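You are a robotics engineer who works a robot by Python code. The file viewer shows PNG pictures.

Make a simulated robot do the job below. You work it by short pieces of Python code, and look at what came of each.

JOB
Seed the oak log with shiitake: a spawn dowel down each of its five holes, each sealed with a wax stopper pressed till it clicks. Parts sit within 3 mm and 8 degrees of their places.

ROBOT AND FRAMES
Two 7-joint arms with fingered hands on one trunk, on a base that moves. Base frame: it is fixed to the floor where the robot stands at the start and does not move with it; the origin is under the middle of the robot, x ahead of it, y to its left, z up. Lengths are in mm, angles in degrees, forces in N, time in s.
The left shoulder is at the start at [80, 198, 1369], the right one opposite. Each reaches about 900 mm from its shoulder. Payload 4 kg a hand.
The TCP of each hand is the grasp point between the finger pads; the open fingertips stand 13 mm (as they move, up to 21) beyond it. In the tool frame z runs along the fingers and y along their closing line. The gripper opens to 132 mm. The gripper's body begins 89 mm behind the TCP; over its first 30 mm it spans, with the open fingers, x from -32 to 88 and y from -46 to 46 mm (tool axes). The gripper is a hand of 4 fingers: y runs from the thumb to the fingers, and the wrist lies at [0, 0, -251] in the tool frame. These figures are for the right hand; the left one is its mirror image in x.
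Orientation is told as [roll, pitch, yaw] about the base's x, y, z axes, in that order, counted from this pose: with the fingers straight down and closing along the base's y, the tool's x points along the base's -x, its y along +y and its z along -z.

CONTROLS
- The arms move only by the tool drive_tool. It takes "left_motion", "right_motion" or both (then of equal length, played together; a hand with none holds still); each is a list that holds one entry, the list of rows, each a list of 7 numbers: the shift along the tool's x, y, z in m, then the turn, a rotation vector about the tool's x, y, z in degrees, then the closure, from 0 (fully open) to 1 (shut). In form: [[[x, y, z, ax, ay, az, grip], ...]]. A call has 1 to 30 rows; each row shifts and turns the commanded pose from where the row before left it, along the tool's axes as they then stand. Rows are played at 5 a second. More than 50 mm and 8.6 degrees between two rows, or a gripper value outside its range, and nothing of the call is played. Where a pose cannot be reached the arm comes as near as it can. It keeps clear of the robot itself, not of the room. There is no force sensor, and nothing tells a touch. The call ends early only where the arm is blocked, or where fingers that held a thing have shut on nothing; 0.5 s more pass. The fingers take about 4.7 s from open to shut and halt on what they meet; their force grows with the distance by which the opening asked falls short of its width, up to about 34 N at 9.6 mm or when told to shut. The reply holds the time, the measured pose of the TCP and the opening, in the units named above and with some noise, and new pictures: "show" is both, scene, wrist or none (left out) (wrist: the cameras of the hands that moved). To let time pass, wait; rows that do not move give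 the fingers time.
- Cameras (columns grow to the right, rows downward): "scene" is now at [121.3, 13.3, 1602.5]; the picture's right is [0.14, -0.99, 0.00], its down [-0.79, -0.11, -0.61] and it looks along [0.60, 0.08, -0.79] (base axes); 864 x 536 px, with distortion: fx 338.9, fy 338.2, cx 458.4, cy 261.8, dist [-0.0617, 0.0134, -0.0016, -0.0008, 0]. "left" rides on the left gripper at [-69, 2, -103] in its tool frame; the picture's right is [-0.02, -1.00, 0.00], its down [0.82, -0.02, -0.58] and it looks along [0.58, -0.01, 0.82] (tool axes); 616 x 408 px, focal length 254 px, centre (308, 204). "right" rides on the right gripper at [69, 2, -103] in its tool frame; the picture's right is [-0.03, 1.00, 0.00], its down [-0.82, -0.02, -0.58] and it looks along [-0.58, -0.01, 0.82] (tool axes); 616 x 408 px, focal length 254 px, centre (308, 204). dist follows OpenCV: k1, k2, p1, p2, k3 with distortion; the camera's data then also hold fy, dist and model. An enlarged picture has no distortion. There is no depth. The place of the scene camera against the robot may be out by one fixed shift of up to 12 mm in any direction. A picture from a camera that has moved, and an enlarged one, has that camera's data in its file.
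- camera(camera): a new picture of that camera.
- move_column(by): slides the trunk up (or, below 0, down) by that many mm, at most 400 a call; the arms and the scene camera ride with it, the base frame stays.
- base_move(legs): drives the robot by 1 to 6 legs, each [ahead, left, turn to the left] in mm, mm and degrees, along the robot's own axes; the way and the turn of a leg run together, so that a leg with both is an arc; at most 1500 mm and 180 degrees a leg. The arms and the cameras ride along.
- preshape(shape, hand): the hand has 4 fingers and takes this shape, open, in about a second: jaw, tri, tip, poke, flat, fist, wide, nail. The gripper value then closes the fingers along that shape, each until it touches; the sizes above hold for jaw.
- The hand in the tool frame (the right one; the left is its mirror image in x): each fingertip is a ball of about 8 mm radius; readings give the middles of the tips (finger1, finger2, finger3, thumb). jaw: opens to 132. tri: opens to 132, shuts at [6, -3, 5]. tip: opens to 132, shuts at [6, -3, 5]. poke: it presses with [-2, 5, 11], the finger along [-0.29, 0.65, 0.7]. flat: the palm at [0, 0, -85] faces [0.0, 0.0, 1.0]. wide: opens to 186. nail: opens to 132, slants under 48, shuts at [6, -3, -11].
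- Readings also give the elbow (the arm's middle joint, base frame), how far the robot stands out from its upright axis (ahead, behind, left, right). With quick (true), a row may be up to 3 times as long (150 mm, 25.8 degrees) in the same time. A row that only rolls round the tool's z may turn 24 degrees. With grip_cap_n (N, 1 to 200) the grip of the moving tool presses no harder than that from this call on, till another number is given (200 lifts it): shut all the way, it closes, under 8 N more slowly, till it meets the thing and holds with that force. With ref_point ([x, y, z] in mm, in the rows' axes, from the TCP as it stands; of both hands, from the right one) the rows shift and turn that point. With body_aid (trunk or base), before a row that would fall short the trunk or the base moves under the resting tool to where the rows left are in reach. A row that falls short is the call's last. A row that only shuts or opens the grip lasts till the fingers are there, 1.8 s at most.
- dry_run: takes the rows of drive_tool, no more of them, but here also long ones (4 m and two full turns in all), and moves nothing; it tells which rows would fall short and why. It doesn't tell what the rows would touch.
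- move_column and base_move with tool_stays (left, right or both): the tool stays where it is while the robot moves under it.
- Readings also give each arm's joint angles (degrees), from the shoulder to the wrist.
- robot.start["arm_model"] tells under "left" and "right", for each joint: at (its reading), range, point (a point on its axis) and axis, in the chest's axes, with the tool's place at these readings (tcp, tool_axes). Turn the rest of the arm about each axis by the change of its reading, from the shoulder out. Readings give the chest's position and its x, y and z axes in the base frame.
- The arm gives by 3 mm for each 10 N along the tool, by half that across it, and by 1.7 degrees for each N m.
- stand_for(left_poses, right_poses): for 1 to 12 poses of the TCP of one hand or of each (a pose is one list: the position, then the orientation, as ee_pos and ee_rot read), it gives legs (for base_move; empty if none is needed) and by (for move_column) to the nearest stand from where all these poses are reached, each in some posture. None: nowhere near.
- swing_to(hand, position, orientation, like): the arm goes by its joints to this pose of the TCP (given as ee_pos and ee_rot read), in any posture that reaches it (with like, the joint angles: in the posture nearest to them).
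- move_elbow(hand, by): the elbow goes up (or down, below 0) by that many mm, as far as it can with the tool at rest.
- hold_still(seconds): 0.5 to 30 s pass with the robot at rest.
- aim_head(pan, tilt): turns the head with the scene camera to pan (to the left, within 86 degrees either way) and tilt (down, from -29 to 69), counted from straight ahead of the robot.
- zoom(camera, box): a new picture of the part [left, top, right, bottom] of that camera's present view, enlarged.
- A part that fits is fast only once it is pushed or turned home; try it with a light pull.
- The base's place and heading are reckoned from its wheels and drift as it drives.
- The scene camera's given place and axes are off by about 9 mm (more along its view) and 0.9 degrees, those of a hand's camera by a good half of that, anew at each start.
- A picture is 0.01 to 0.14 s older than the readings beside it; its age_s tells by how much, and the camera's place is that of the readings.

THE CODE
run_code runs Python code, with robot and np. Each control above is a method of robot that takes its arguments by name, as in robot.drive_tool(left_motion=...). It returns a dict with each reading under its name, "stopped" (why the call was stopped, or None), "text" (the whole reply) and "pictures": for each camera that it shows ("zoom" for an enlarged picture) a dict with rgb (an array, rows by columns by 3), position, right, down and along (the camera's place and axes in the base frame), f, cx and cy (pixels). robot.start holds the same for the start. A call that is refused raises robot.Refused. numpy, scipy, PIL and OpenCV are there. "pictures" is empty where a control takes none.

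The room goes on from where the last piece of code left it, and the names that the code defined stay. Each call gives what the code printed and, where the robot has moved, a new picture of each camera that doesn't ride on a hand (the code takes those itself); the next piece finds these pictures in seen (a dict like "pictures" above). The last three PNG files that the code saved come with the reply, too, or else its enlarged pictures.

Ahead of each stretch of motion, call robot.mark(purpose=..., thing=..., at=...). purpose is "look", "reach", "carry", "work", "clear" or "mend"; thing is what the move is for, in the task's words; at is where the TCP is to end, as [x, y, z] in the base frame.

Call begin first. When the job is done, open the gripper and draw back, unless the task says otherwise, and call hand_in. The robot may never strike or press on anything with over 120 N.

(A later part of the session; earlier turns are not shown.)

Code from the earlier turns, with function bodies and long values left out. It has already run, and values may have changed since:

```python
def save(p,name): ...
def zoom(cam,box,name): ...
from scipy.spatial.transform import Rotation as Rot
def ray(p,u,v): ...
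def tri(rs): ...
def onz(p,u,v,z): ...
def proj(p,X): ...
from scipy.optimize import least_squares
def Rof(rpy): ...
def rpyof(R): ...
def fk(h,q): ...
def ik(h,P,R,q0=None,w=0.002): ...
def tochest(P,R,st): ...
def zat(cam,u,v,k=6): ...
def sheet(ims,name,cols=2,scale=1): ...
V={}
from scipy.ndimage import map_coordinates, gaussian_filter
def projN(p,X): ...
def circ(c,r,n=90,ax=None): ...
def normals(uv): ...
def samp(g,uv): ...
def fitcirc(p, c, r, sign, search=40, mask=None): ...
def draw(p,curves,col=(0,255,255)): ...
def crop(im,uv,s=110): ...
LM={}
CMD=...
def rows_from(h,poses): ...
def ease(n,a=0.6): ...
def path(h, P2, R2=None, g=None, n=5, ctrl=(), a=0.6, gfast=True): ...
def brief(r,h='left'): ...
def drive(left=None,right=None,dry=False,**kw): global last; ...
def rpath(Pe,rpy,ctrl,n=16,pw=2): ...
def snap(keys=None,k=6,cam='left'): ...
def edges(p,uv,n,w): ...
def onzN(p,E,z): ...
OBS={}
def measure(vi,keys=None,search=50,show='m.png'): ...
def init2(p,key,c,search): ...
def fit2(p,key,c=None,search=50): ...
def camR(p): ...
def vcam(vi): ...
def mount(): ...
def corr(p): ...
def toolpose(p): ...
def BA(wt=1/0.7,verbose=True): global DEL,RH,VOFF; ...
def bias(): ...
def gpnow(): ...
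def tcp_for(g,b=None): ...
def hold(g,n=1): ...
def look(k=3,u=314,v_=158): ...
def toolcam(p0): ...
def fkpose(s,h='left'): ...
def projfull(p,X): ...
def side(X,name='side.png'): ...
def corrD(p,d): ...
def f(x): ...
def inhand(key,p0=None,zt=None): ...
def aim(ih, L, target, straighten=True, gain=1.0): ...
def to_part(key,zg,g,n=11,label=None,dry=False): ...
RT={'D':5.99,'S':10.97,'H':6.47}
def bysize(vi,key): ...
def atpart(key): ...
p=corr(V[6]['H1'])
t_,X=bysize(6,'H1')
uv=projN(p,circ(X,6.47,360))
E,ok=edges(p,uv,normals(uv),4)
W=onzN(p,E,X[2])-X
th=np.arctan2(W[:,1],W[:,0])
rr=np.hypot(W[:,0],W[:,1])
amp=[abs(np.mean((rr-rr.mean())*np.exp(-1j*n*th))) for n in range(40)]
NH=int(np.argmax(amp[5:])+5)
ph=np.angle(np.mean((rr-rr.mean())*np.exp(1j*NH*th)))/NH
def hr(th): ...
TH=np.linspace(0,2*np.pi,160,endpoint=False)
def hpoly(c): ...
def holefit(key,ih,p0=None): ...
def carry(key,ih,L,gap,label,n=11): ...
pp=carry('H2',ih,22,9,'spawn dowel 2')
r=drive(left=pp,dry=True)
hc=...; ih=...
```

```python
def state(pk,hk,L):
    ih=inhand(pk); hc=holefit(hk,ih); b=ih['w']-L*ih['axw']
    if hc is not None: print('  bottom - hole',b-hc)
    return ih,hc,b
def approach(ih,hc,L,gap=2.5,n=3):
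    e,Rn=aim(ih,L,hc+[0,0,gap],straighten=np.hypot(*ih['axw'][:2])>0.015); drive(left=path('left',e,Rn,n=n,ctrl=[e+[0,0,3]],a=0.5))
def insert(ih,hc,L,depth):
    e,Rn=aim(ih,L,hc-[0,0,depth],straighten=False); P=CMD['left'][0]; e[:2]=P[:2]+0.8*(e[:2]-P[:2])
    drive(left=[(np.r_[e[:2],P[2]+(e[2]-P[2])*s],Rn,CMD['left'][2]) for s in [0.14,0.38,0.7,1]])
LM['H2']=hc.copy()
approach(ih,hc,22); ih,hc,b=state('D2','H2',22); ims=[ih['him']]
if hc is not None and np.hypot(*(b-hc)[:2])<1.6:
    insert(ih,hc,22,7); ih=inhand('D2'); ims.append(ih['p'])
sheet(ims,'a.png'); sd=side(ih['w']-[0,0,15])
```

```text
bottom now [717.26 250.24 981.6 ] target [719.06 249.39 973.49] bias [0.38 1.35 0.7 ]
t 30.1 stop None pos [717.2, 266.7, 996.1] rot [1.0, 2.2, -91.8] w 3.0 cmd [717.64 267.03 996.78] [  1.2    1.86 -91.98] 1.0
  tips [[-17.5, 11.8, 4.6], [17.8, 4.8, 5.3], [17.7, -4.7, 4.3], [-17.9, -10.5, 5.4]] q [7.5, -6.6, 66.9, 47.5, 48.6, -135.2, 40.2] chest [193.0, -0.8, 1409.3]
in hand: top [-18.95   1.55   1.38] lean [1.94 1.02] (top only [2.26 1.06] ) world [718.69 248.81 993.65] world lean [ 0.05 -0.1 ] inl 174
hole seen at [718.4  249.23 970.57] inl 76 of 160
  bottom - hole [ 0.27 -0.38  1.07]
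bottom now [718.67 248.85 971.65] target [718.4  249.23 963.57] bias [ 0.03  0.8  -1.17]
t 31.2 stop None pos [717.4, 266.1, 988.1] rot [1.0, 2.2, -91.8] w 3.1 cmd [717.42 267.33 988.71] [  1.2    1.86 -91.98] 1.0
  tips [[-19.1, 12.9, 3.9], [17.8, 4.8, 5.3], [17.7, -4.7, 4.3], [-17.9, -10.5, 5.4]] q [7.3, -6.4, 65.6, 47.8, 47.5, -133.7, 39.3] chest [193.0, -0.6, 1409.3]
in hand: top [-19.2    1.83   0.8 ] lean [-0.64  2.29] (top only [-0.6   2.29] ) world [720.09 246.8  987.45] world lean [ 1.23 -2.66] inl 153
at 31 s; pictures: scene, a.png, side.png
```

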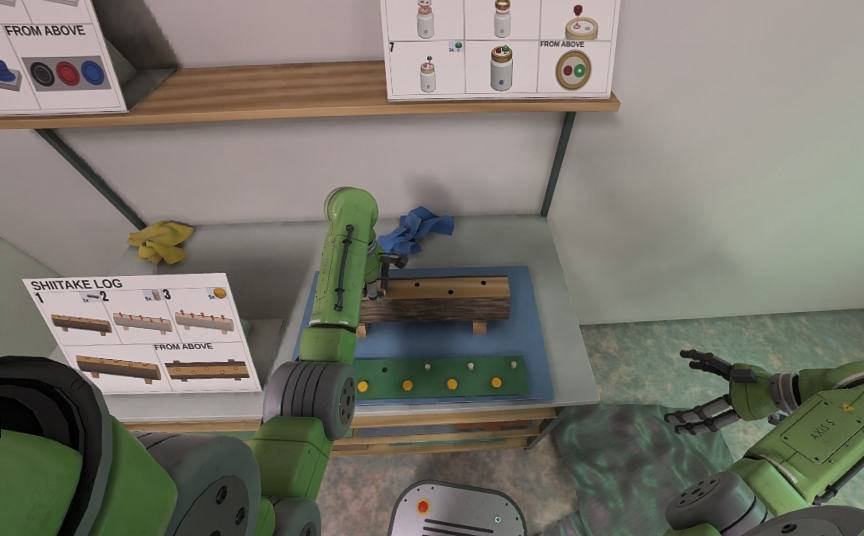

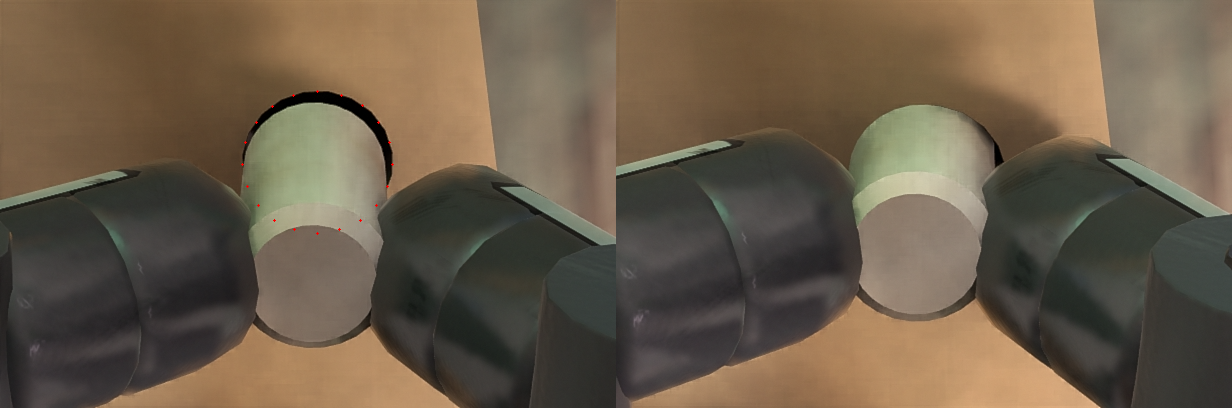

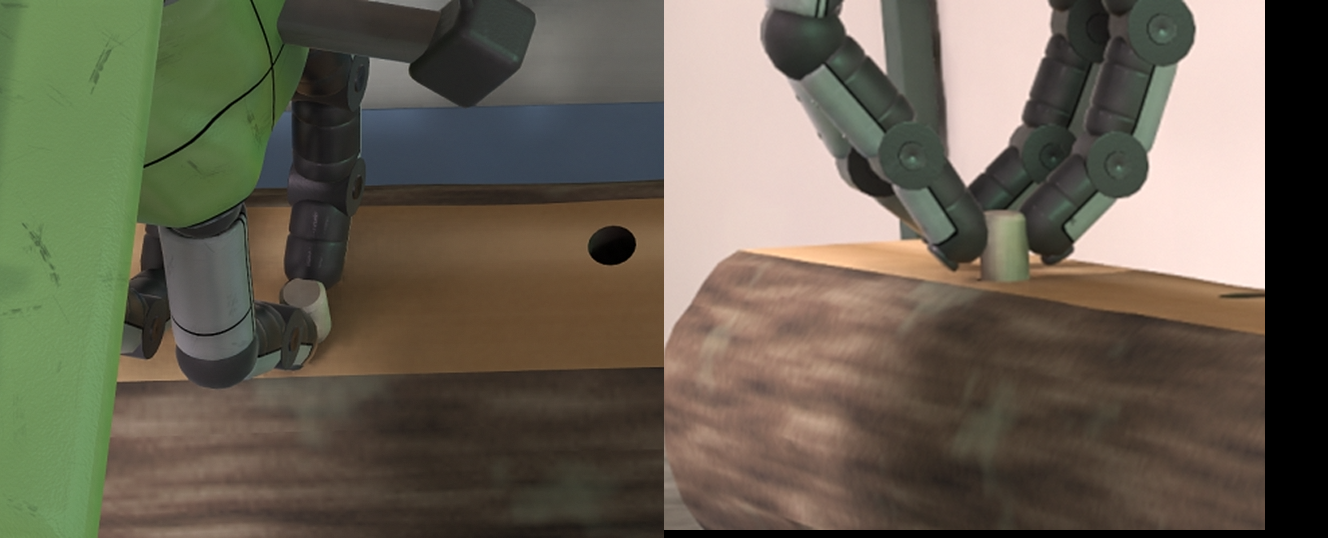

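```python
def release_d(i):
    robot.mark(purpose='clear',thing='spawn dowel %d'%i,at=[float(x) for x in CMD['left'][0]])
    drive(left=hold(0.82)); k='H%d'%i
    v=snap([k]); measure(len(V)-1,[k],search=40,show=None); save(v[k],'h.png')
    ok=(len(V)-1,k) in OBS
    if ok: print('hole by size',bysize(len(V)-1,k)[1])
    return ok
if release_d(2):
    to_part('D3',885.2,0.82,n=12); t=atpart('D3')
```

```text
t 32.4 stop None pos [717.5, 265.6, 988.2] rot [1.0, 2.2, -91.8] w 22.9 cmd [717.42 267.33 988.71] [  1.2    1.86 -91.98] 0.82
  tips [[-18.6, 21.3, 4.7], [18.1, 18.4, 6.7], [18.3, -19.2, 5.5], [-18.2, -19.8, 4.6]] q [7.3, -6.5, 65.6, 47.9, 47.6, -133.6, 39.3] chest [193.0, -0.8, 1409.3]
view 8 ['H2']
8 H2 [719.32 248.49 970.99] r 6.51 0.00 sc 0.96 inl 1.00 
hole by size [719.32 248.18 971.66]
t 35.3 stop None pos [589.1, 141.0, 890.9] rot [0.1, 0.2, -91.8] w 22.7 cmd [590.11 141.97 890.2 ] [  0.   0. -92.] 0.82
  tips [[-17.9, 20.3, 5.9], [17.8, 20.3, 6.6], [18.0, -20.7, 5.3], [-18.2, -19.8, 4.6]] q [-10.5, -37.1, 68.0, 64.6, 39.3, -117.5, 47.7] chest [193.0, -1.4, 1407.9]
view 9 ['D3']
9 D3 [592.83 122.21 889.45] r 4.77 5.98 sc 0.97 inl 1.02 
part top in tool (by size) [-19.77   3.59   2.51] gp [590.47 123.13 886.51] bias [-0.18  0.19  1.61]
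at 35 s; pictures: scene, h.png, a.png
```

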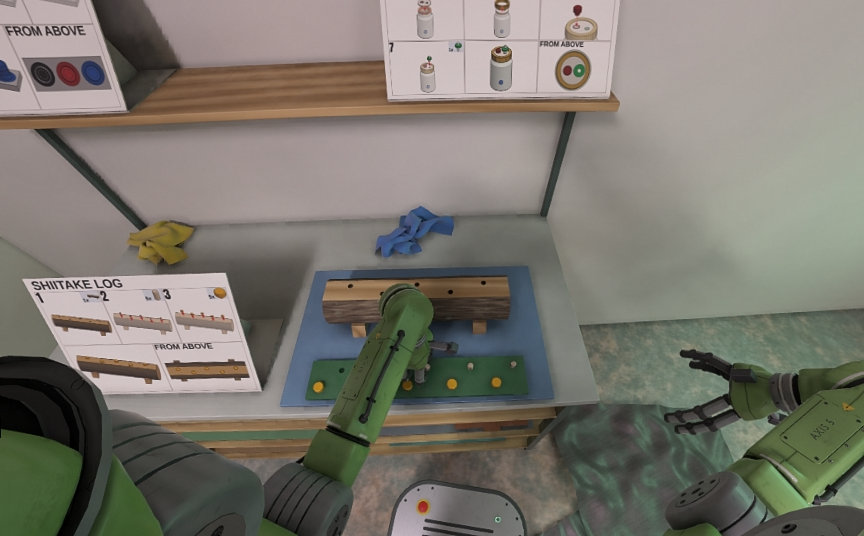

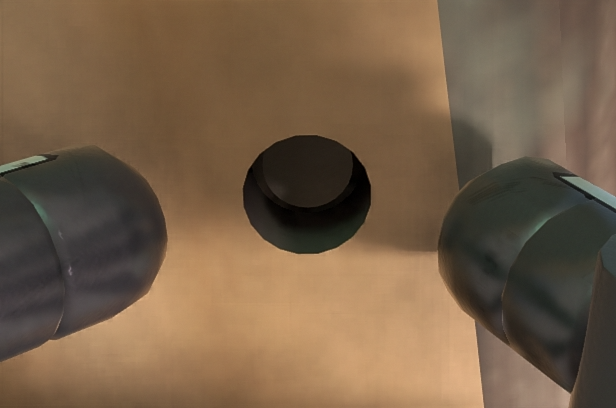

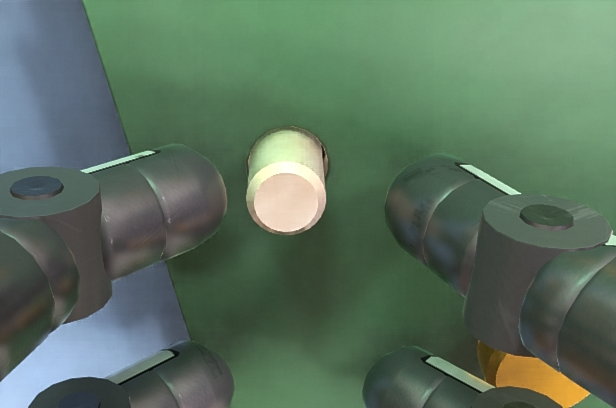

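```python
def grasp(key,t,want=(-19.2,1.3,1.2),cap=10):
    d=np.array(t)-want; P,R,g=CMD['left']; rows=[]
    if np.abs(d).max()>0.9: P=P+R@d; rows.append((P,R,g))
    rows.append((P,R,1.0)); drive(left=rows,grip_cap_n=cap)
    return inhand(key)
ih=grasp('D3',t); save(ih['p'],'g.png')
def good(ih): return abs(ih['top'][0]+18.8)<3.2 and ih['top'][2]<3.2 and np.hypot(*ih['ax'][:2])<0.12
for k,d in [('H3',[2,-0.6,-.8]),('H4',[2.5,-1,-.8]),('H5',[3,-1.3,-.8]),('D4',[2.3,-1.5,0]),('D5',[3,-2,0])]: LM[k]=LM[k]+d
if good(ih):
    drive(left=carry('H3',ih,22,9,'spawn dowel 3')); ih,hc,b=state('D3','H3',22); sheet([ih['im'],ih['him']],'a.png')
```

```text
t 36.7 stop None pos [592.0, 140.7, 889.6] rot [0.0, 0.2, -92.0] w 5.3 cmd [592.37 141.32 888.89] [  0.   0. -92.] 1.0
  tips [[-17.1, 11.5, 4.6], [17.8, 6.5, 4.5], [18.0, -6.3, 3.2], [-17.5, -11.7, 4.7]] q [-10.5, -36.3, 67.6, 64.1, 39.1, -117.1, 47.5] chest [193.0, -1.4, 1407.9]
in hand: top [-19.22   0.43   0.54] lean [ 0.25 -0.18] (top only [0.41 0.02] ) world [591.95 122.69 888.31] world lean [-0.25  0.13] inl 174
t 39.7 stop None pos [758.0, 191.5, 1002.7] rot [-0.5, 0.2, -91.8] w 4.8 cmd [ 756.59  193.33 1002.82] [ -0.18   0.25 -92.  ] 1.0
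  tips [[-18.1, 10.5, 5.8], [17.8, 6.5, 4.5], [18.0, -6.3, 3.2], [-17.5, -11.7, 4.7]] q [-1.2, 4.4, 65.2, 34.9, 48.5, -132.4, 47.4] chest [192.8, -0.9, 1404.7]
in hand: top [-19.18   0.36   0.74] lean [0.43 0.56] (top only [0.76 0.47] ) world [ 757.84  171.98 1001.08] world lean [1.   0.31] inl 206
hole seen at [757.24 174.45 970.32] inl 74 of 160
  bottom - hole [ 0.22 -2.59  8.77]
at 40 s; pictures: scene, g.png, a.png
```

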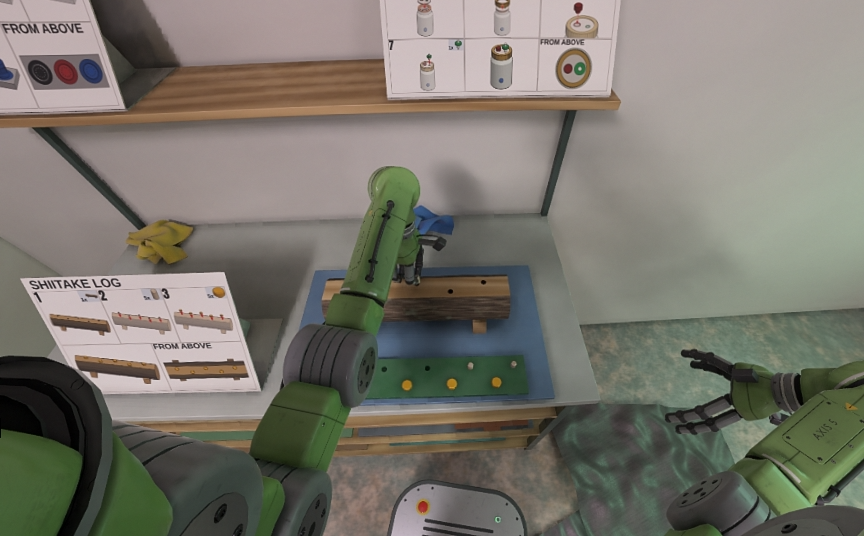

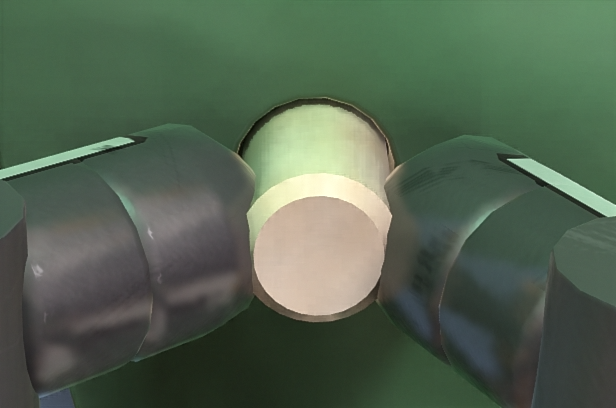

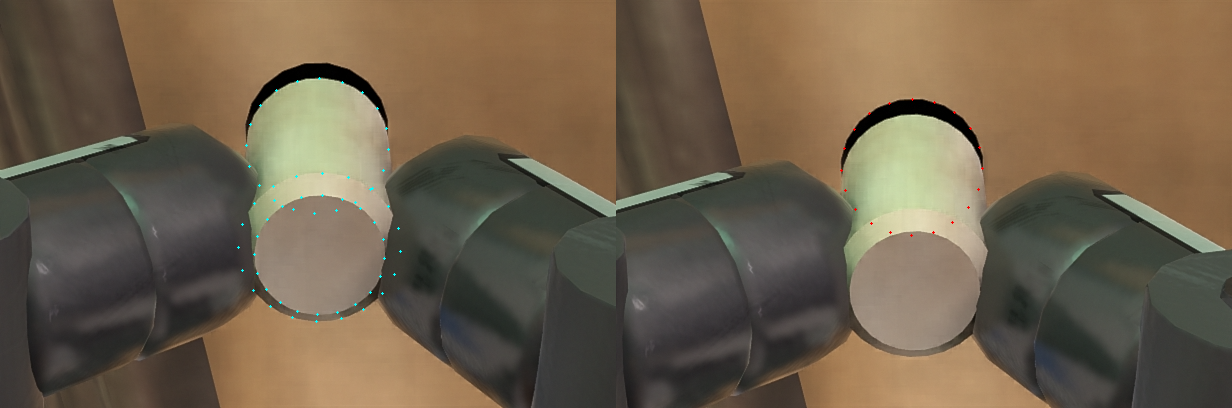

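```python
def put_d(i):
    global ih,hc,b,sd
    pk,hk='D%d'%i,'H%d'%i; LM[hk]=hc.copy()
    approach(ih,hc,22,gap=3); ih,hc,b=state(pk,hk,22); ims=[ih['him']]
    if hc is not None and np.hypot(*(b-hc)[:2])<1.6:
        insert(ih,hc,22,7.2); ih=inhand(pk); ims.append(ih['p']); print('depth',hc[2]-(ih['w'][2]-22))
    sheet(ims,'a.png'); sd=side(ih['w']-[0,0,15])
put_d(3)
```

```text
bottom now [757.46 171.86 979.09] target [757.24 174.45 973.32] bias [ 1.46 -2.23 -0.91]
t 40.6 stop None pos [755.3, 194.5, 996.6] rot [0.7, 0.4, -91.9] w 4.8 cmd [755.97 195.8  997.17] [  0.81   0.6  -91.99] 1.0
  tips [[-18.1, 10.5, 5.8], [17.8, 6.5, 4.5], [18.0, -6.3, 3.2], [-17.5, -11.7, 4.7]] q [-0.9, 2.8, 64.9, 36.9, 47.1, -130.8, 46.0] chest [192.6, -0.8, 1404.7]
in hand: top [-19.19   0.37   0.73] lean [0.43 0.57] (top only [0.67 0.53] ) world [755.08 175.27 996.79] world lean [0.07 0.09] inl 209
hole seen at [756.09 174.64 971.8 ] inl 81 of 160
  bottom - hole [-1.04  0.6   2.99]
bottom now [755.05 175.24 974.79] target [756.09 174.64 964.6 ] bias [-0.73 -1.44  0.55]
t 42.3 stop None pos [756.8, 194.6, 987.6] rot [0.7, 0.4, -92.0] w 4.8 cmd [756.8  195.32 986.98] [  0.81   0.6  -91.99] 1.0
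  tips [[-18.1, 10.5, 5.8], [17.8, 6.5, 4.5], [18.0, -6.3, 3.2], [-17.5, -11.7, 4.7]] q [-0.8, 3.2, 63.2, 37.1, 45.9, -128.9, 44.7] chest [192.8, -0.9, 1404.7]
in hand: top [-19.22   0.38   0.48] lean [2.4  0.57] (top only [2.38 0.56] ) world [757.15 176.44 985.8 ] world lean [0.02 2.11] inl 160
depth 8.005623766632652
at 42 s; pictures: scene, a.png, side.png
```

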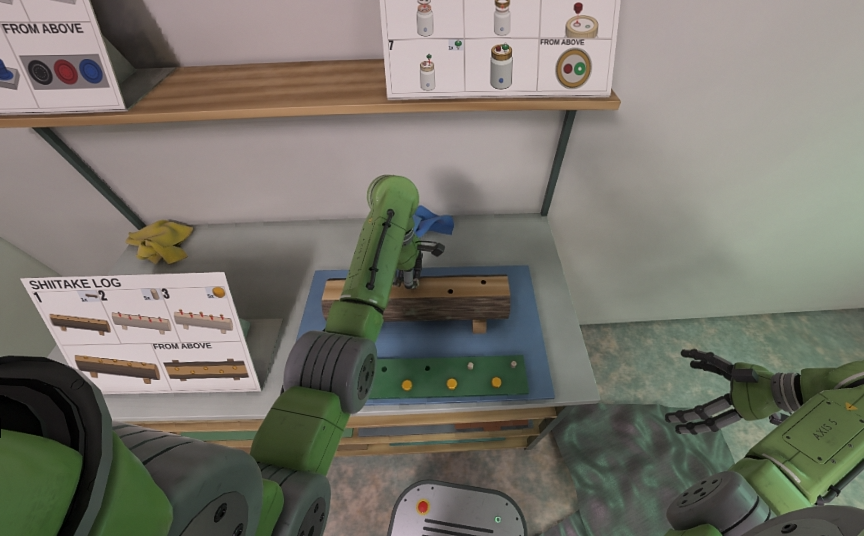

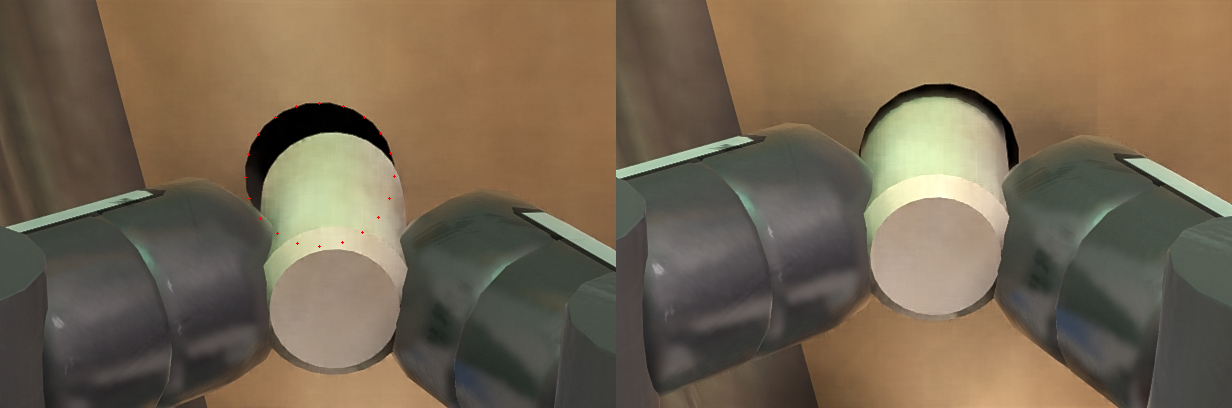

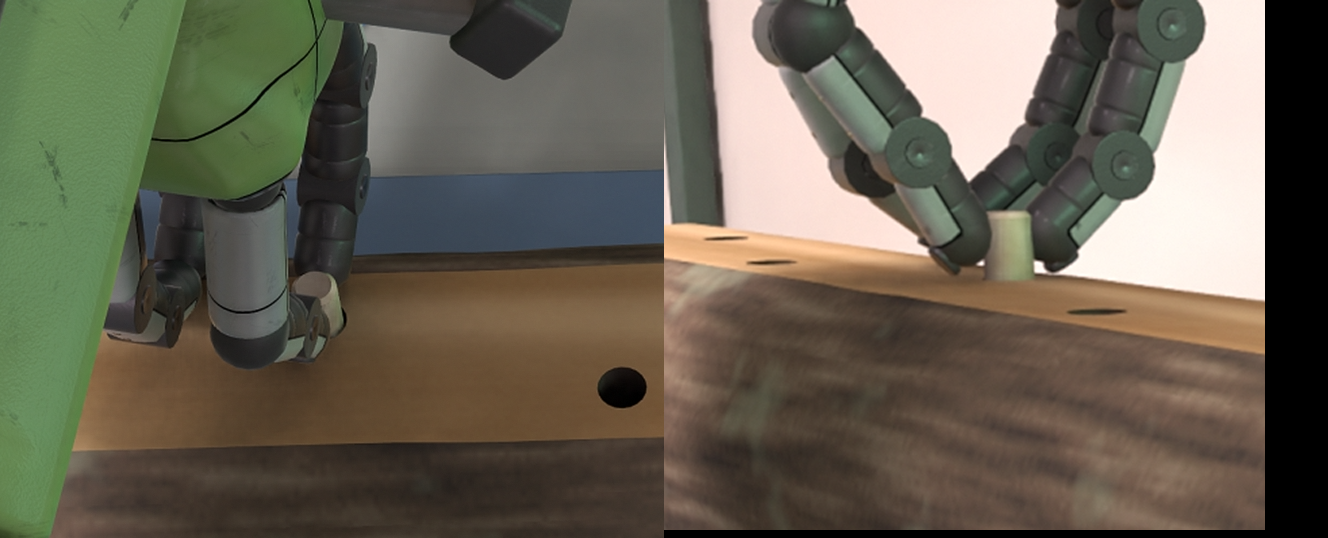

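```python
if release_d(3):
    to_part('D4',884.8,0.82,n=12); t=atpart('D4')
    if np.abs(t-[-19.2,1,1.2]).max()<4:
        ih=grasp('D4',t,want=(-19.2,0.9,1.2)); save(ih['p'],'g.png')
        if good(ih):
            drive(left=carry('H4',ih,22,9,'spawn dowel 4')); ih,hc,b=state('D4','H4',22); sheet([ih['im'],ih['him']],'a.png')
```

```text
t 43.5 stop None pos [756.7, 195.0, 987.4] rot [0.7, 0.4, -91.9] w 23.0 cmd [756.8  195.32 986.98] [  0.81   0.6  -91.99] 0.82
  tips [[-18.9, 20.1, 5.1], [18.1, 19.2, 4.9], [17.3, -17.7, 5.1], [-17.6, -19.2, 4.8]] q [-0.8, 3.2, 63.1, 37.1, 45.9, -128.9, 44.7] chest [192.8, -0.9, 1404.7]
view 10 ['H3']
10 H3 [756.68 175.37 970.32] r 6.49 0.00 sc 0.96 inl 1.00 
hole by size [756.68 175.23 970.66]
t 46.5 stop None pos [609.5, 41.8, 890.8] rot [0.0, 0.1, -91.9] w 23.5 cmd [609.69  42.93 889.8 ] [  0.   0. -92.] 0.82
  tips [[-18.9, 20.1, 5.1], [17.7, 20.2, 4.9], [18.0, -19.5, 5.1], [-19.6, -20.7, 6.3]] q [-25.1, -26.6, 69.6, 50.5, 37.6, -114.2, 60.4] chest [192.0, -1.7, 1408.7]
view 11 ['D4']
11 D4 [609.09  23.3  889.43] r 4.68 5.87 sc 0.97 inl 1.03 
part top in tool (by size) [-18.69   1.5    3.2 ] gp [608.76  23.99 885.25] bias [-1.47  0.09  0.75]
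t 48.5 stop None pos [610.0, 42.5, 888.3] rot [-0.1, 0.1, -91.9] w 5.1 cmd [610.31  43.41 887.8 ] [  0.   0. -92.] 1.0
  tips [[-17.7, 12.8, 4.5], [18.0, 5.5, 4.1], [17.7, -4.1, 3.9], [-18.6, -9.8, 4.9]] q [-24.9, -26.3, 69.0, 50.4, 37.4, -113.9, 60.0] chest [192.2, -1.7, 1408.6]
in hand: top [-19.69   1.68  -0.51] lean [0.84 0.23] (top only [0.85 0.27] ) world [610.07  23.04 890.19] world lean [0.29 0.77] inl 176
t 51.5 stop None pos [747.5, 111.4, 1002.1] rot [-0.1, 1.0, -92.0] w 4.8 cmd [ 746.36  111.39 1001.97] [  0.23   0.84 -92.  ] 1.0
  tips [[-17.7, 12.8, 4.5], [18.0, 5.5, 4.1], [17.7, -4.1, 3.9], [-18.6, -9.8, 4.9]] q [-11.1, 2.6, 69.0, 31.3, 45.6, -129.2, 55.0] chest [193.1, -1.8, 1409.3]
in hand: top [-19.6    1.72  -0.29] lean [ 0.68 -0.3 ] (top only [ 0.94 -0.32] ) world [ 748.19   92.39 1002.4 ] world lean [-0.16 -0.19] inl 201
hole seen at [747.94  92.54 970.94] inl 93 of 160
  bottom - hole [ 0.31 -0.07  9.46]
at 51 s; pictures: scene, h.png, g.png, a.png
```

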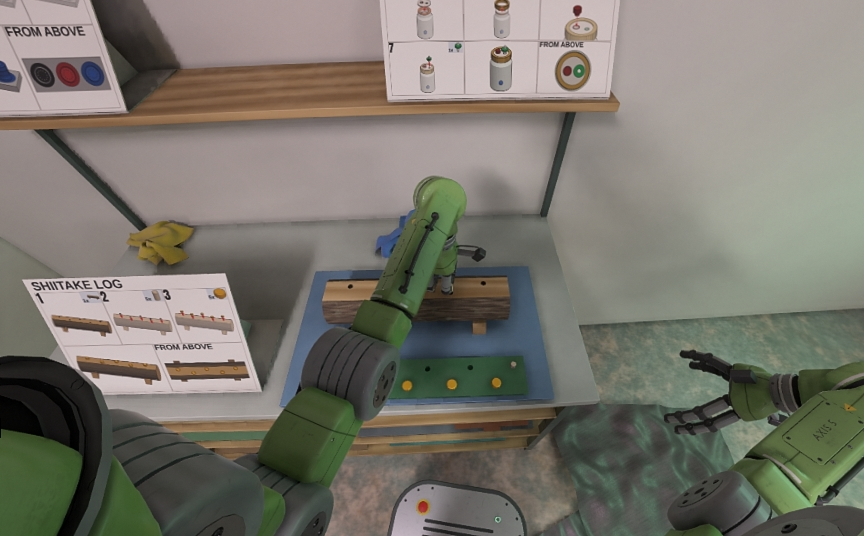

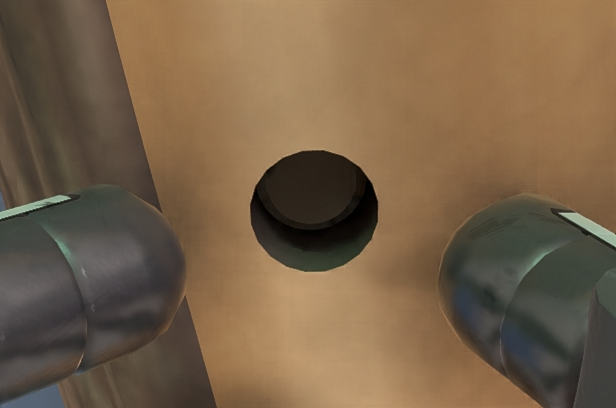

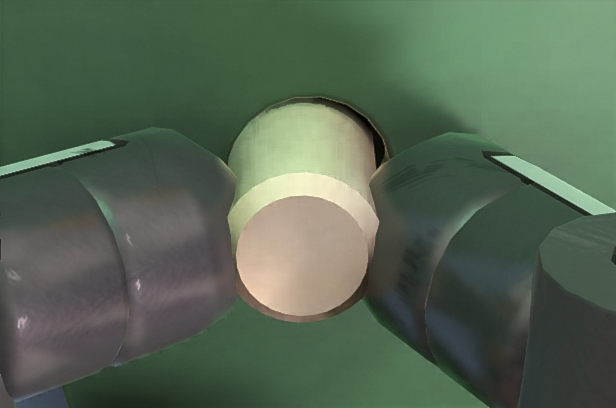

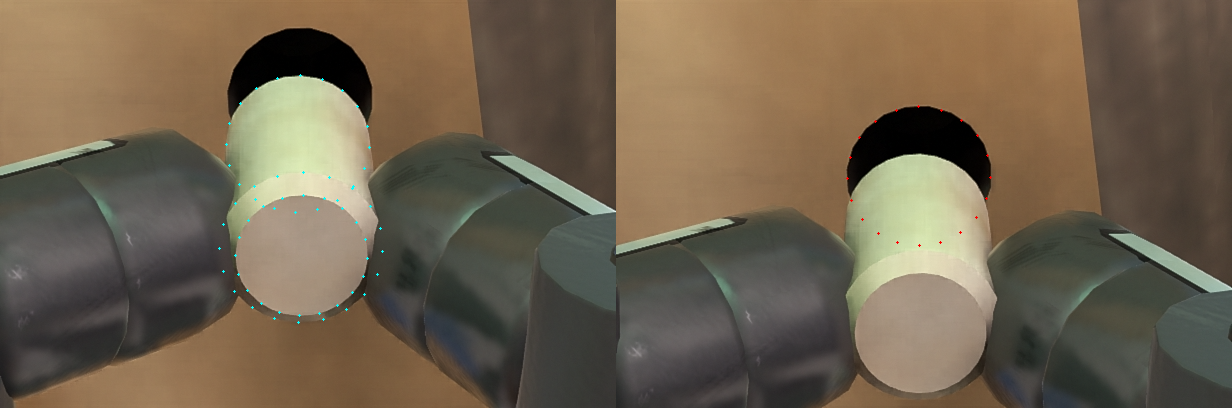

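```python
def put_d(i):
    global ih,hc,b,sd
    pk,hk='D%d'%i,'H%d'%i; LM[hk]=hc.copy()
    approach(ih,hc,22,gap=3); ih,hc,b=state(pk,hk,22); ims=[ih['him']]
    if hc is not None and np.hypot(*(b-hc)[:2])<1.6:
        insert(ih,hc,22,6.4+ih['top'][2]); ih=inhand(pk); ims.append(ih['p']); print('depth',hc[2]-(ih['w'][2]-22))
    sheet(ims,'a.png'); sd=side(ih['w']-[0,0,15])
put_d(4)
```

```text
bottom now [748.25  92.47 980.4 ] target [747.94  92.54 973.94] bias [0.65 0.67 0.43]
t 52.3 stop None pos [745.7, 111.8, 996.2] rot [0.1, 0.8, -92.0] w 4.8 cmd [746.05 111.47 995.5 ] [  0.23   0.84 -92.  ] 1.0
  tips [[-17.7, 12.8, 4.5], [18.0, 5.5, 4.1], [17.7, -4.1, 3.9], [-18.6, -9.8, 4.9]] q [-11.1, 2.1, 68.3, 31.9, 44.8, -128.0, 54.2] chest [192.9, -1.6, 1409.3]
in hand: top [-19.63   1.72  -0.35] lean [ 0.66 -0.33] (top only [ 0.8  -0.33] ) world [747.41  92.59 995.39] world lean [-0.4  -0.23] inl 205
hole seen at [747.99  92.06 970.23] inl 87 of 160
  bottom - hole [-0.42  0.62  3.16]
bottom now [747.56  92.68 973.39] target [747.99  92.06 964.18] bias [ 0.26  0.83 -0.19]
t 53.4 stop None pos [746.6, 112.4, 985.4] rot [0.0, 0.9, -92.0] w 4.8 cmd [746.39 110.97 986.29] [  0.23   0.84 -92.  ] 1.0
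  tips [[-17.7, 12.8, 4.5], [18.0, 5.5, 4.1], [17.7, -4.1, 3.9], [-18.6, -9.8, 4.9]] q [-11.1, 2.5, 66.6, 32.1, 43.7, -126.3, 53.2] chest [193.0, -1.7, 1409.3]
in hand: top [-19.71   1.72  -0.52] lean [ 0.87 -0.39] (top only [ 0.83 -0.39] ) world [748.25  91.72 986.9 ] world lean [-0.27  0.04] inl 171
depth 5.33015417105662
at 53 s; pictures: scene, a.png, side.png
```

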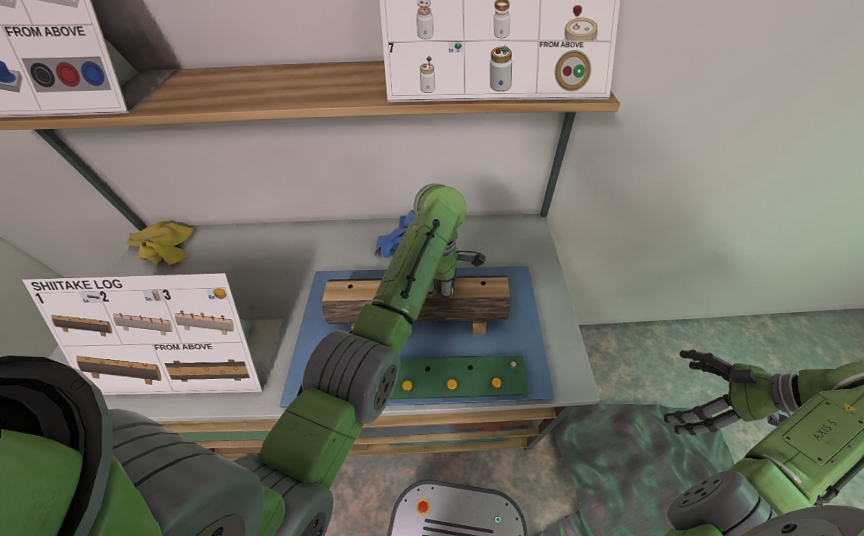

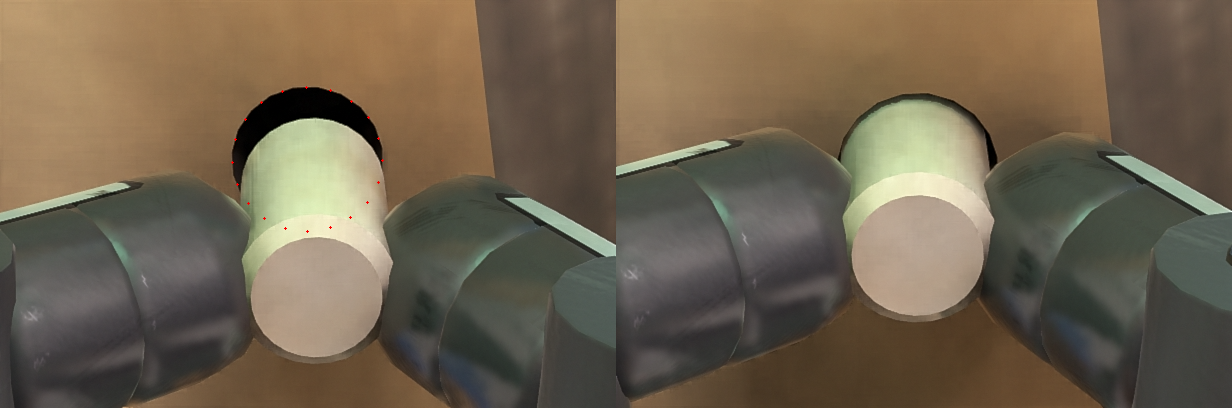

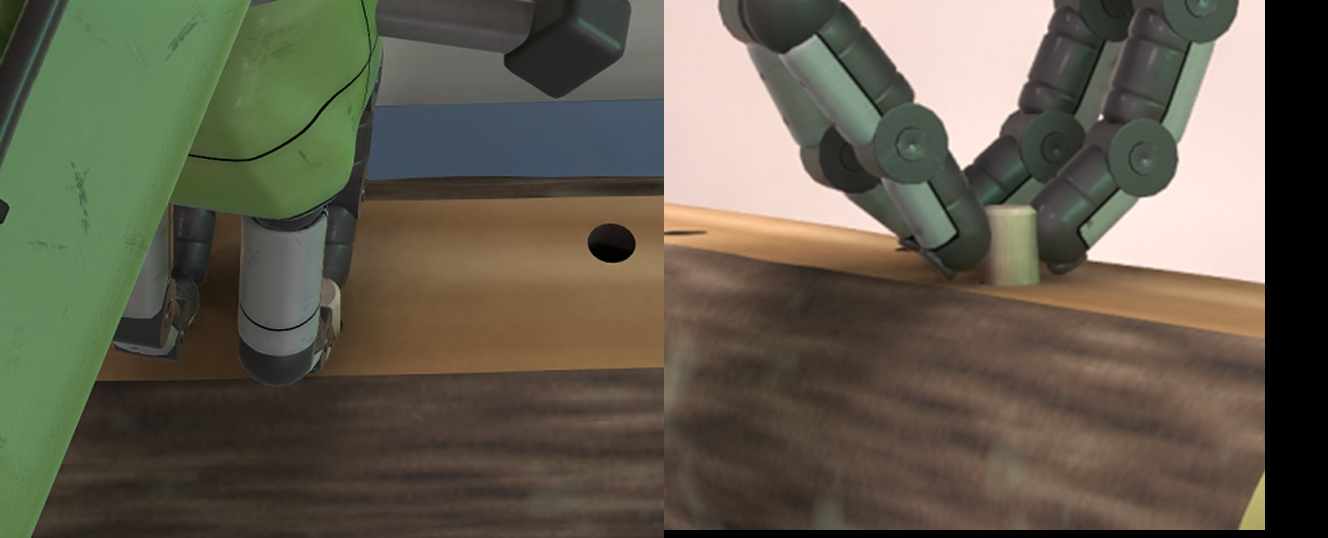

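```python
LM['D5']=LM['D4']+[17.6,-97.9,0]; LM['H5']=LM['H5']+[-0.3,0.5,0]
if release_d(4):
  if 'every row' in to_part('D5',884.6,0.82,n=12,dry=True)['text']:
    to_part('D5',884.6,0.82,n=12); t=atpart('D5')
    if np.abs(t-[-19.2,1,1.2]).max()<4:
        ih=grasp('D5',t,want=(-19.2,1.0,1.4)); save(ih['p'],'g.png')
        pp=carry('H5',ih,22,9,'spawn dowel 5')
        if good(ih) and 'every row' in drive(left=pp,dry=True)['text']:
            drive(left=pp); ih,hc,b=state('D5','H5',22); sheet([ih['im'],ih['him']],'a.png')
```

```text
t 54.7 stop None pos [746.7, 112.3, 985.6] rot [0.1, 0.8, -92.0] w 24.0 cmd [746.39 110.97 986.29] [  0.23   0.84 -92.  ] 0.82
  tips [[-18.1, 19.8, 4.9], [17.5, 19.3, 5.2], [18.3, -18.6, 4.5], [-19.0, -18.8, 5.1]] q [-11.1, 2.4, 66.7, 32.1, 43.7, -126.3, 53.2] chest [193.0, -1.7, 1409.3]
view 12 ['H4']
12 H4 [747.96  91.9  970.94] r 6.49 0.00 sc 0.93 inl 1.00 
hole by size [747.96  91.71 971.38]
[[ 743.89  107.49  991.22]
 [ 736.72   97.5   999.9 ]
 [ 723.12   78.55 1008.81]
 [ 703.57   51.31 1013.72]
 [ 681.13   20.04 1010.87]
 [ 660.05   -9.34  998.49]
 [ 643.81  -31.96  977.72]
 [ 633.77  -45.95  952.4 ]
 [ 629.05  -52.52  927.67]
 [ 627.55  -54.61  907.88]
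 [ 627.3   -54.96  895.2 ]
 [ 627.29  -54.97  889.6 ]]
every row is in reach
left fingertips at the last pose, as now bent (base frame): [[647.0, -74.0, 885.0], [647.0, -38.0, 885.0], [609.0, -36.0, 885.0], [608.0, -73.0, 885.0]]
t 57.6 stop None pos [626.1, -54.2, 887.8] rot [-0.1, -0.1, -91.9] w 24.4 cmd [627.29 -54.97 889.6 ] [  0.   0. -92.] 0.82
  tips [[-17.6, 18.5, 5.3], [17.5, 19.3, 5.2], [18.6, -19.8, 4.6], [-19.7, -19.8, 5.2]] q [-35.4, -10.0, 65.9, 33.7, 35.1, -108.8, 68.1] chest [192.5, -3.1, 1409.6]
view 13 ['D5']
13 D5 [628.33 -73.55 889.43] r 4.77 5.99 sc 0.92 inl 0.99 
part top in tool (by size) [-21.6    2.61   0.71] gp [626.99 -70.89 884.77] bias [-0.84  3.11  0.47]
t 59.7 stop None pos [628.7, -57.3, 890.4] rot [-0.1, -0.1, -91.9] w 4.4 cmd [628.82 -57.42 890.29] [  0.   0. -92.] 1.0
  tips [[-19.2, 12.5, 4.1], [17.8, 5.0, 4.4], [18.5, -5.7, 5.5], [-19.0, -10.4, 5.4]] q [-35.6, -8.9, 65.4, 33.1, 35.1, -108.8, 68.2] chest [192.5, -3.1, 1409.6]
in hand: top [-18.06   1.44   1.07] lean [1.05 1.71] (top only [1.23 1.89] ) world [629.96 -74.89 889.37] world lean [1.89 1.2 ] inl 150
every row is in reach
left fingertips at the last pose, as now bent (base frame): [[796.0, 18.0, 1000.0], [790.0, 54.0, 999.0], [779.0, 55.0, 999.0], [774.0, 18.0, 998.0]]
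t 62.8 stop None pos [784.6, 37.7, 1004.2] rot [1.5, 1.2, -92.0] w 3.6 cmd [ 784.03   36.38 1003.56] [  1.71   1.05 -91.98] 1.0
  tips [[-19.2, 12.5, 4.1], [18.0, 3.4, 5.0], [18.5, -5.7, 5.5], [-19.0, -10.4, 5.4]] q [-18.4, 18.0, 59.2, 21.3, 39.4, -120.1, 56.8] chest [193.4, -2.1, 1408.8]
in hand: top [-18.02   1.44   1.13] lean [1.04 1.16] (top only [1.17 1.16] ) world [ 783.27   20.59 1003.43] world lean [-0.35 -0.15] inl 178
hole seen at [784.51  18.29 970.83] inl 95 of 160
  bottom - hole [-1.1   2.35 10.6 ]
at 63 s; pictures: scene, h.png, g.png, a.png
```

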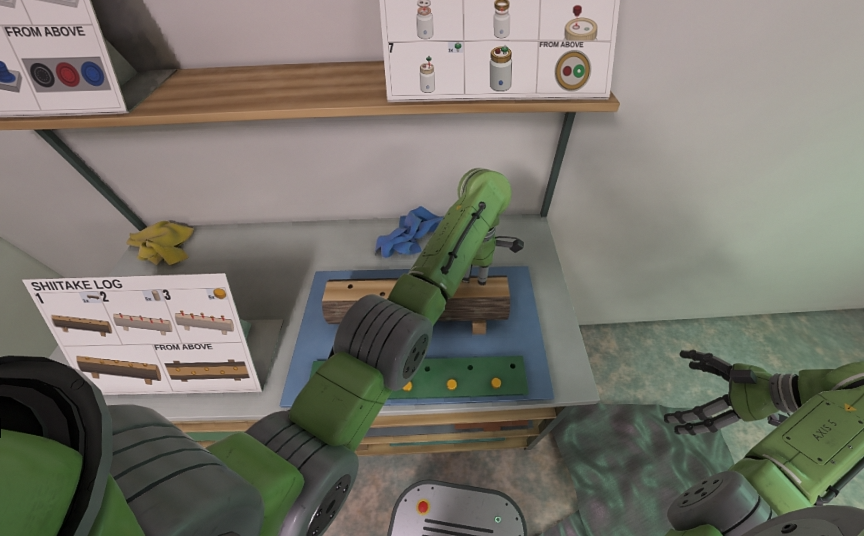

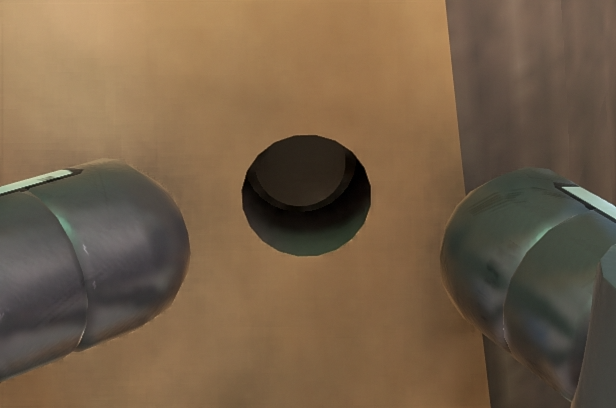

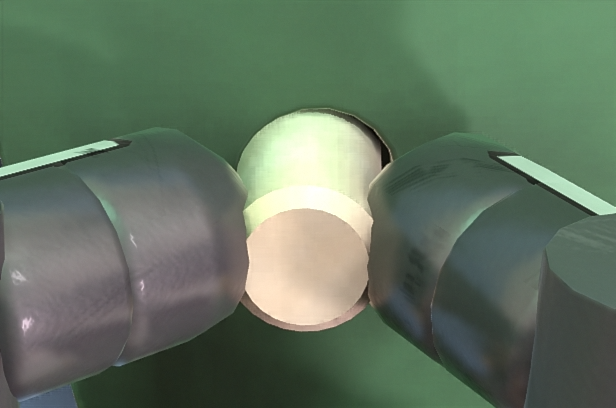

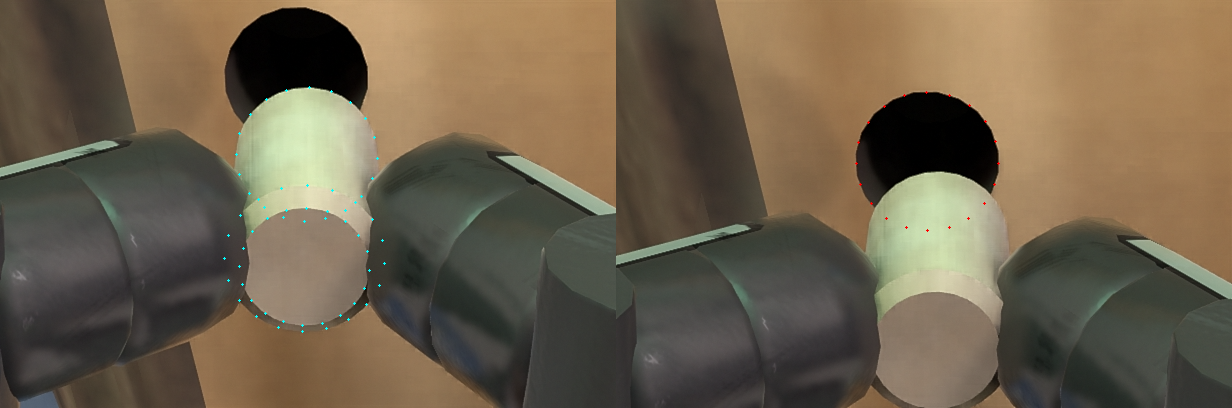

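```python
hc=hc+[-0.2,0.4,0]
put_d(5)
```

```text
bottom now [783.41  20.64 981.43] target [784.31  18.69 973.83] bias [-1.68  2.31  1.29]
t 63.7 stop None pos [783.7, 35.2, 996.0] rot [1.7, 1.3, -92.0] w 3.6 cmd [784.93  34.43 995.96] [  1.71   1.05 -91.98] 1.0
  tips [[-19.2, 12.5, 4.1], [18.0, 3.4, 5.0], [18.5, -5.7, 5.5], [-19.0, -10.4, 5.4]] q [-18.7, 18.2, 57.9, 21.5, 38.5, -118.7, 56.2] chest [193.5, -2.3, 1408.8]
in hand: top [-18.07   1.44   1.04] lean [1.  1.1] (top only [1.04 1.12] ) world [785.09  17.25 995.23] world lean [-0.41 -0.19] inl 180
hole seen at [786.36  17.37 971.27] inl 72 of 160
  bottom - hole [-1.11 -0.04  1.96]
bottom now [785.25  17.33 973.23] target [786.36  17.37 963.83] bias [-0.76  0.97  0.59]
t 64.9 stop None pos [785.4, 34.8, 986.2] rot [1.6, 1.2, -92.0] w 3.6 cmd [785.82  34.47 986.56] [  1.71   1.05 -91.98] 1.0
  tips [[-19.2, 12.5, 4.1], [18.0, 3.4, 5.0], [18.5, -5.7, 5.5], [-19.0, -10.4, 5.4]] q [-18.7, 18.8, 56.0, 21.5, 37.5, -116.9, 55.2] chest [193.5, -2.2, 1408.8]
in hand: top [-18.1    1.44   0.98] lean [0.58 1.2 ] (top only [0.57 1.18] ) world [785.69  17.43 985.34] world lean [-0.45 -0.56] inl 146
depth 7.923577887172428
at 65 s; pictures: scene, a.png, side.png
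```

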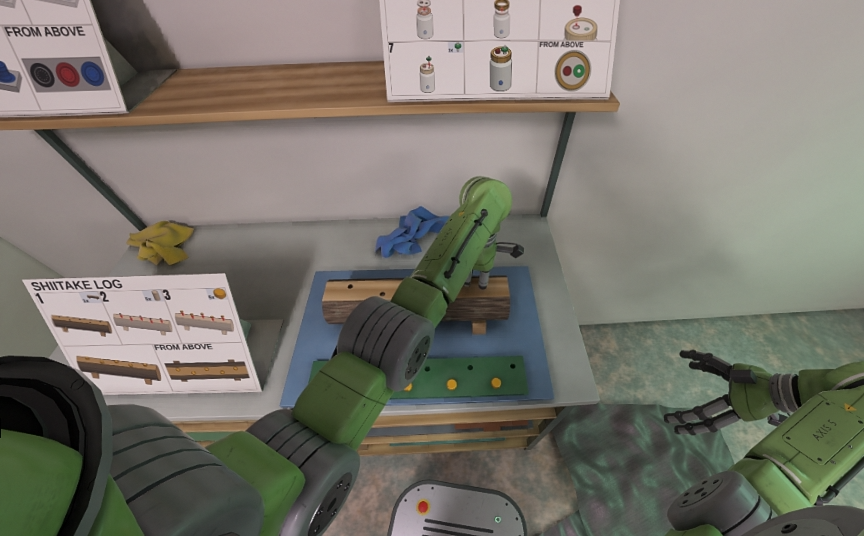

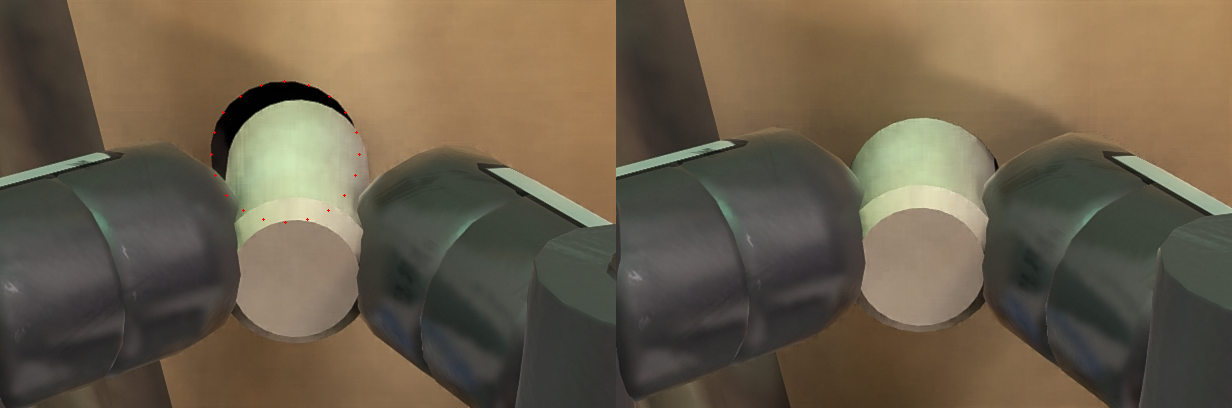

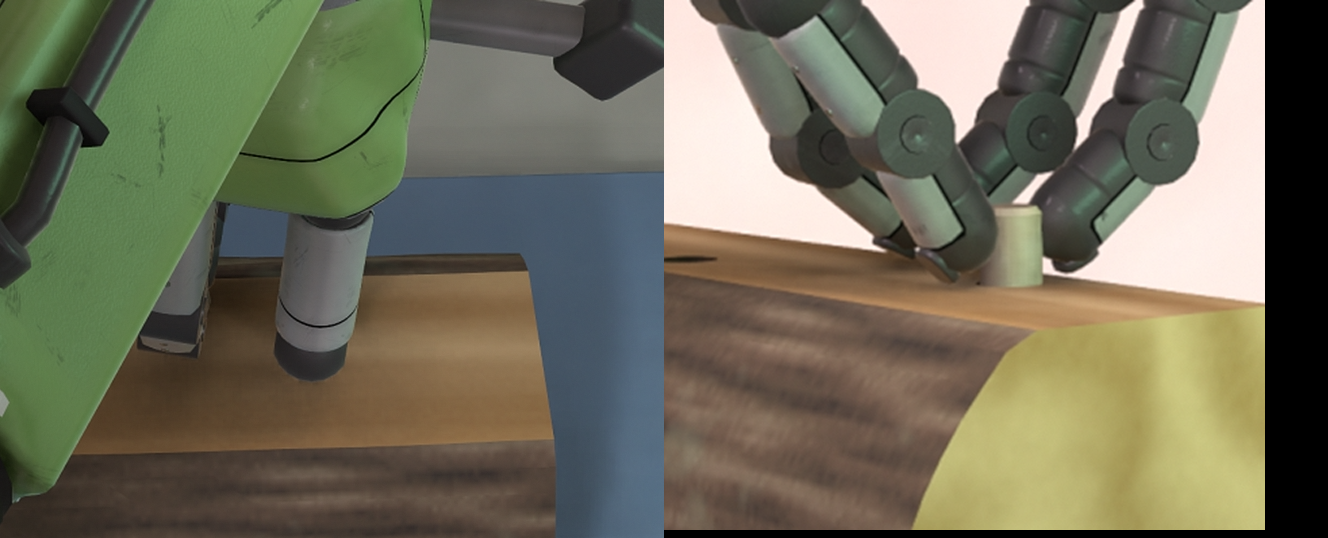

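```python
robot.mark(purpose='clear',thing='spawn dowel 5',at=[float(x) for x in CMD['left'][0]])
GO=0.74
drive(left=hold(GO)); v=snap(['H5','H4']); measure(len(V)-1,['H5'],search=40,show=None); save(v['H5'],'h.png')
if (len(V)-1,'H5') in OBS:
    print(bysize(len(V)-1,'H5'))
    LM['H5']=np.array([785.7,17.7,971.]); LM['H4']=np.array([748,92.1,971.]); LM['H3']=np.array([756.7,174.8,971.]); LM['H2']=np.array([719,249,971.]); LM['H1']=np.array([727.5,331.7,971.5])
    LM['S5']=np.array([580.6,-38.3,884.3]); LM['S4']=np.array([562.7,59.7,884.3]); LM['S3']=np.array([544.9,158,884.3]); LM['S2']=np.array([526.8,256.2,884.4])
    to_part('S5',885.3,GO,n=12); t=atpart('S5'); sd=side(LM['S5'])
```

```text
t 66.3 stop None pos [785.5, 34.7, 986.3] rot [1.6, 1.2, -92.0] w 34.5 cmd [785.82  34.47 986.56] [  1.71   1.05 -91.98] 0.74
  tips [[-17.7, 25.9, 4.5], [18.0, 25.4, 4.5], [18.5, -25.5, 5.0], [-19.4, -24.6, 5.3]] q [-18.7, 18.8, 56.1, 21.5, 37.5, -116.8, 55.2] chest [193.5, -2.2, 1408.8]
view 14 ['H5', 'H4']
14 H5 [785.62  18.21 970.83] r 6.48 0.00 sc 0.96 inl 1.00 
(array([-17.72,   0.89,  15.33]), array([785.62,  18.09, 971.09]))
t 69.0 stop None pos [579.0, -18.5, 889.6] rot [-0.2, 0.0, -92.1] w 34.3 cmd [579.66 -19.47 890.3 ] [  0.   0. -92.] 0.74
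  tips [[-18.4, 24.8, 5.9], [18.0, 25.4, 4.5], [18.5, -25.5, 5.0], [-19.4, -24.6, 5.3]] q [-35.2, -28.2, 77.1, 41.6, 35.8, -110.2, 68.4] chest [192.8, -1.7, 1405.9]
view 15 ['S5']
15 S5 [581.04 -37.93 884.3 ] r 9.41 10.92 sc 0.93 inl 0.95 
part top in tool (by size) [-20.63   2.78   5.92] gp [579.52 -36.02 884.41] bias [-0.68  2.48 -0.59]
at 69 s; pictures: scene, h.png, a.png, side.png
```

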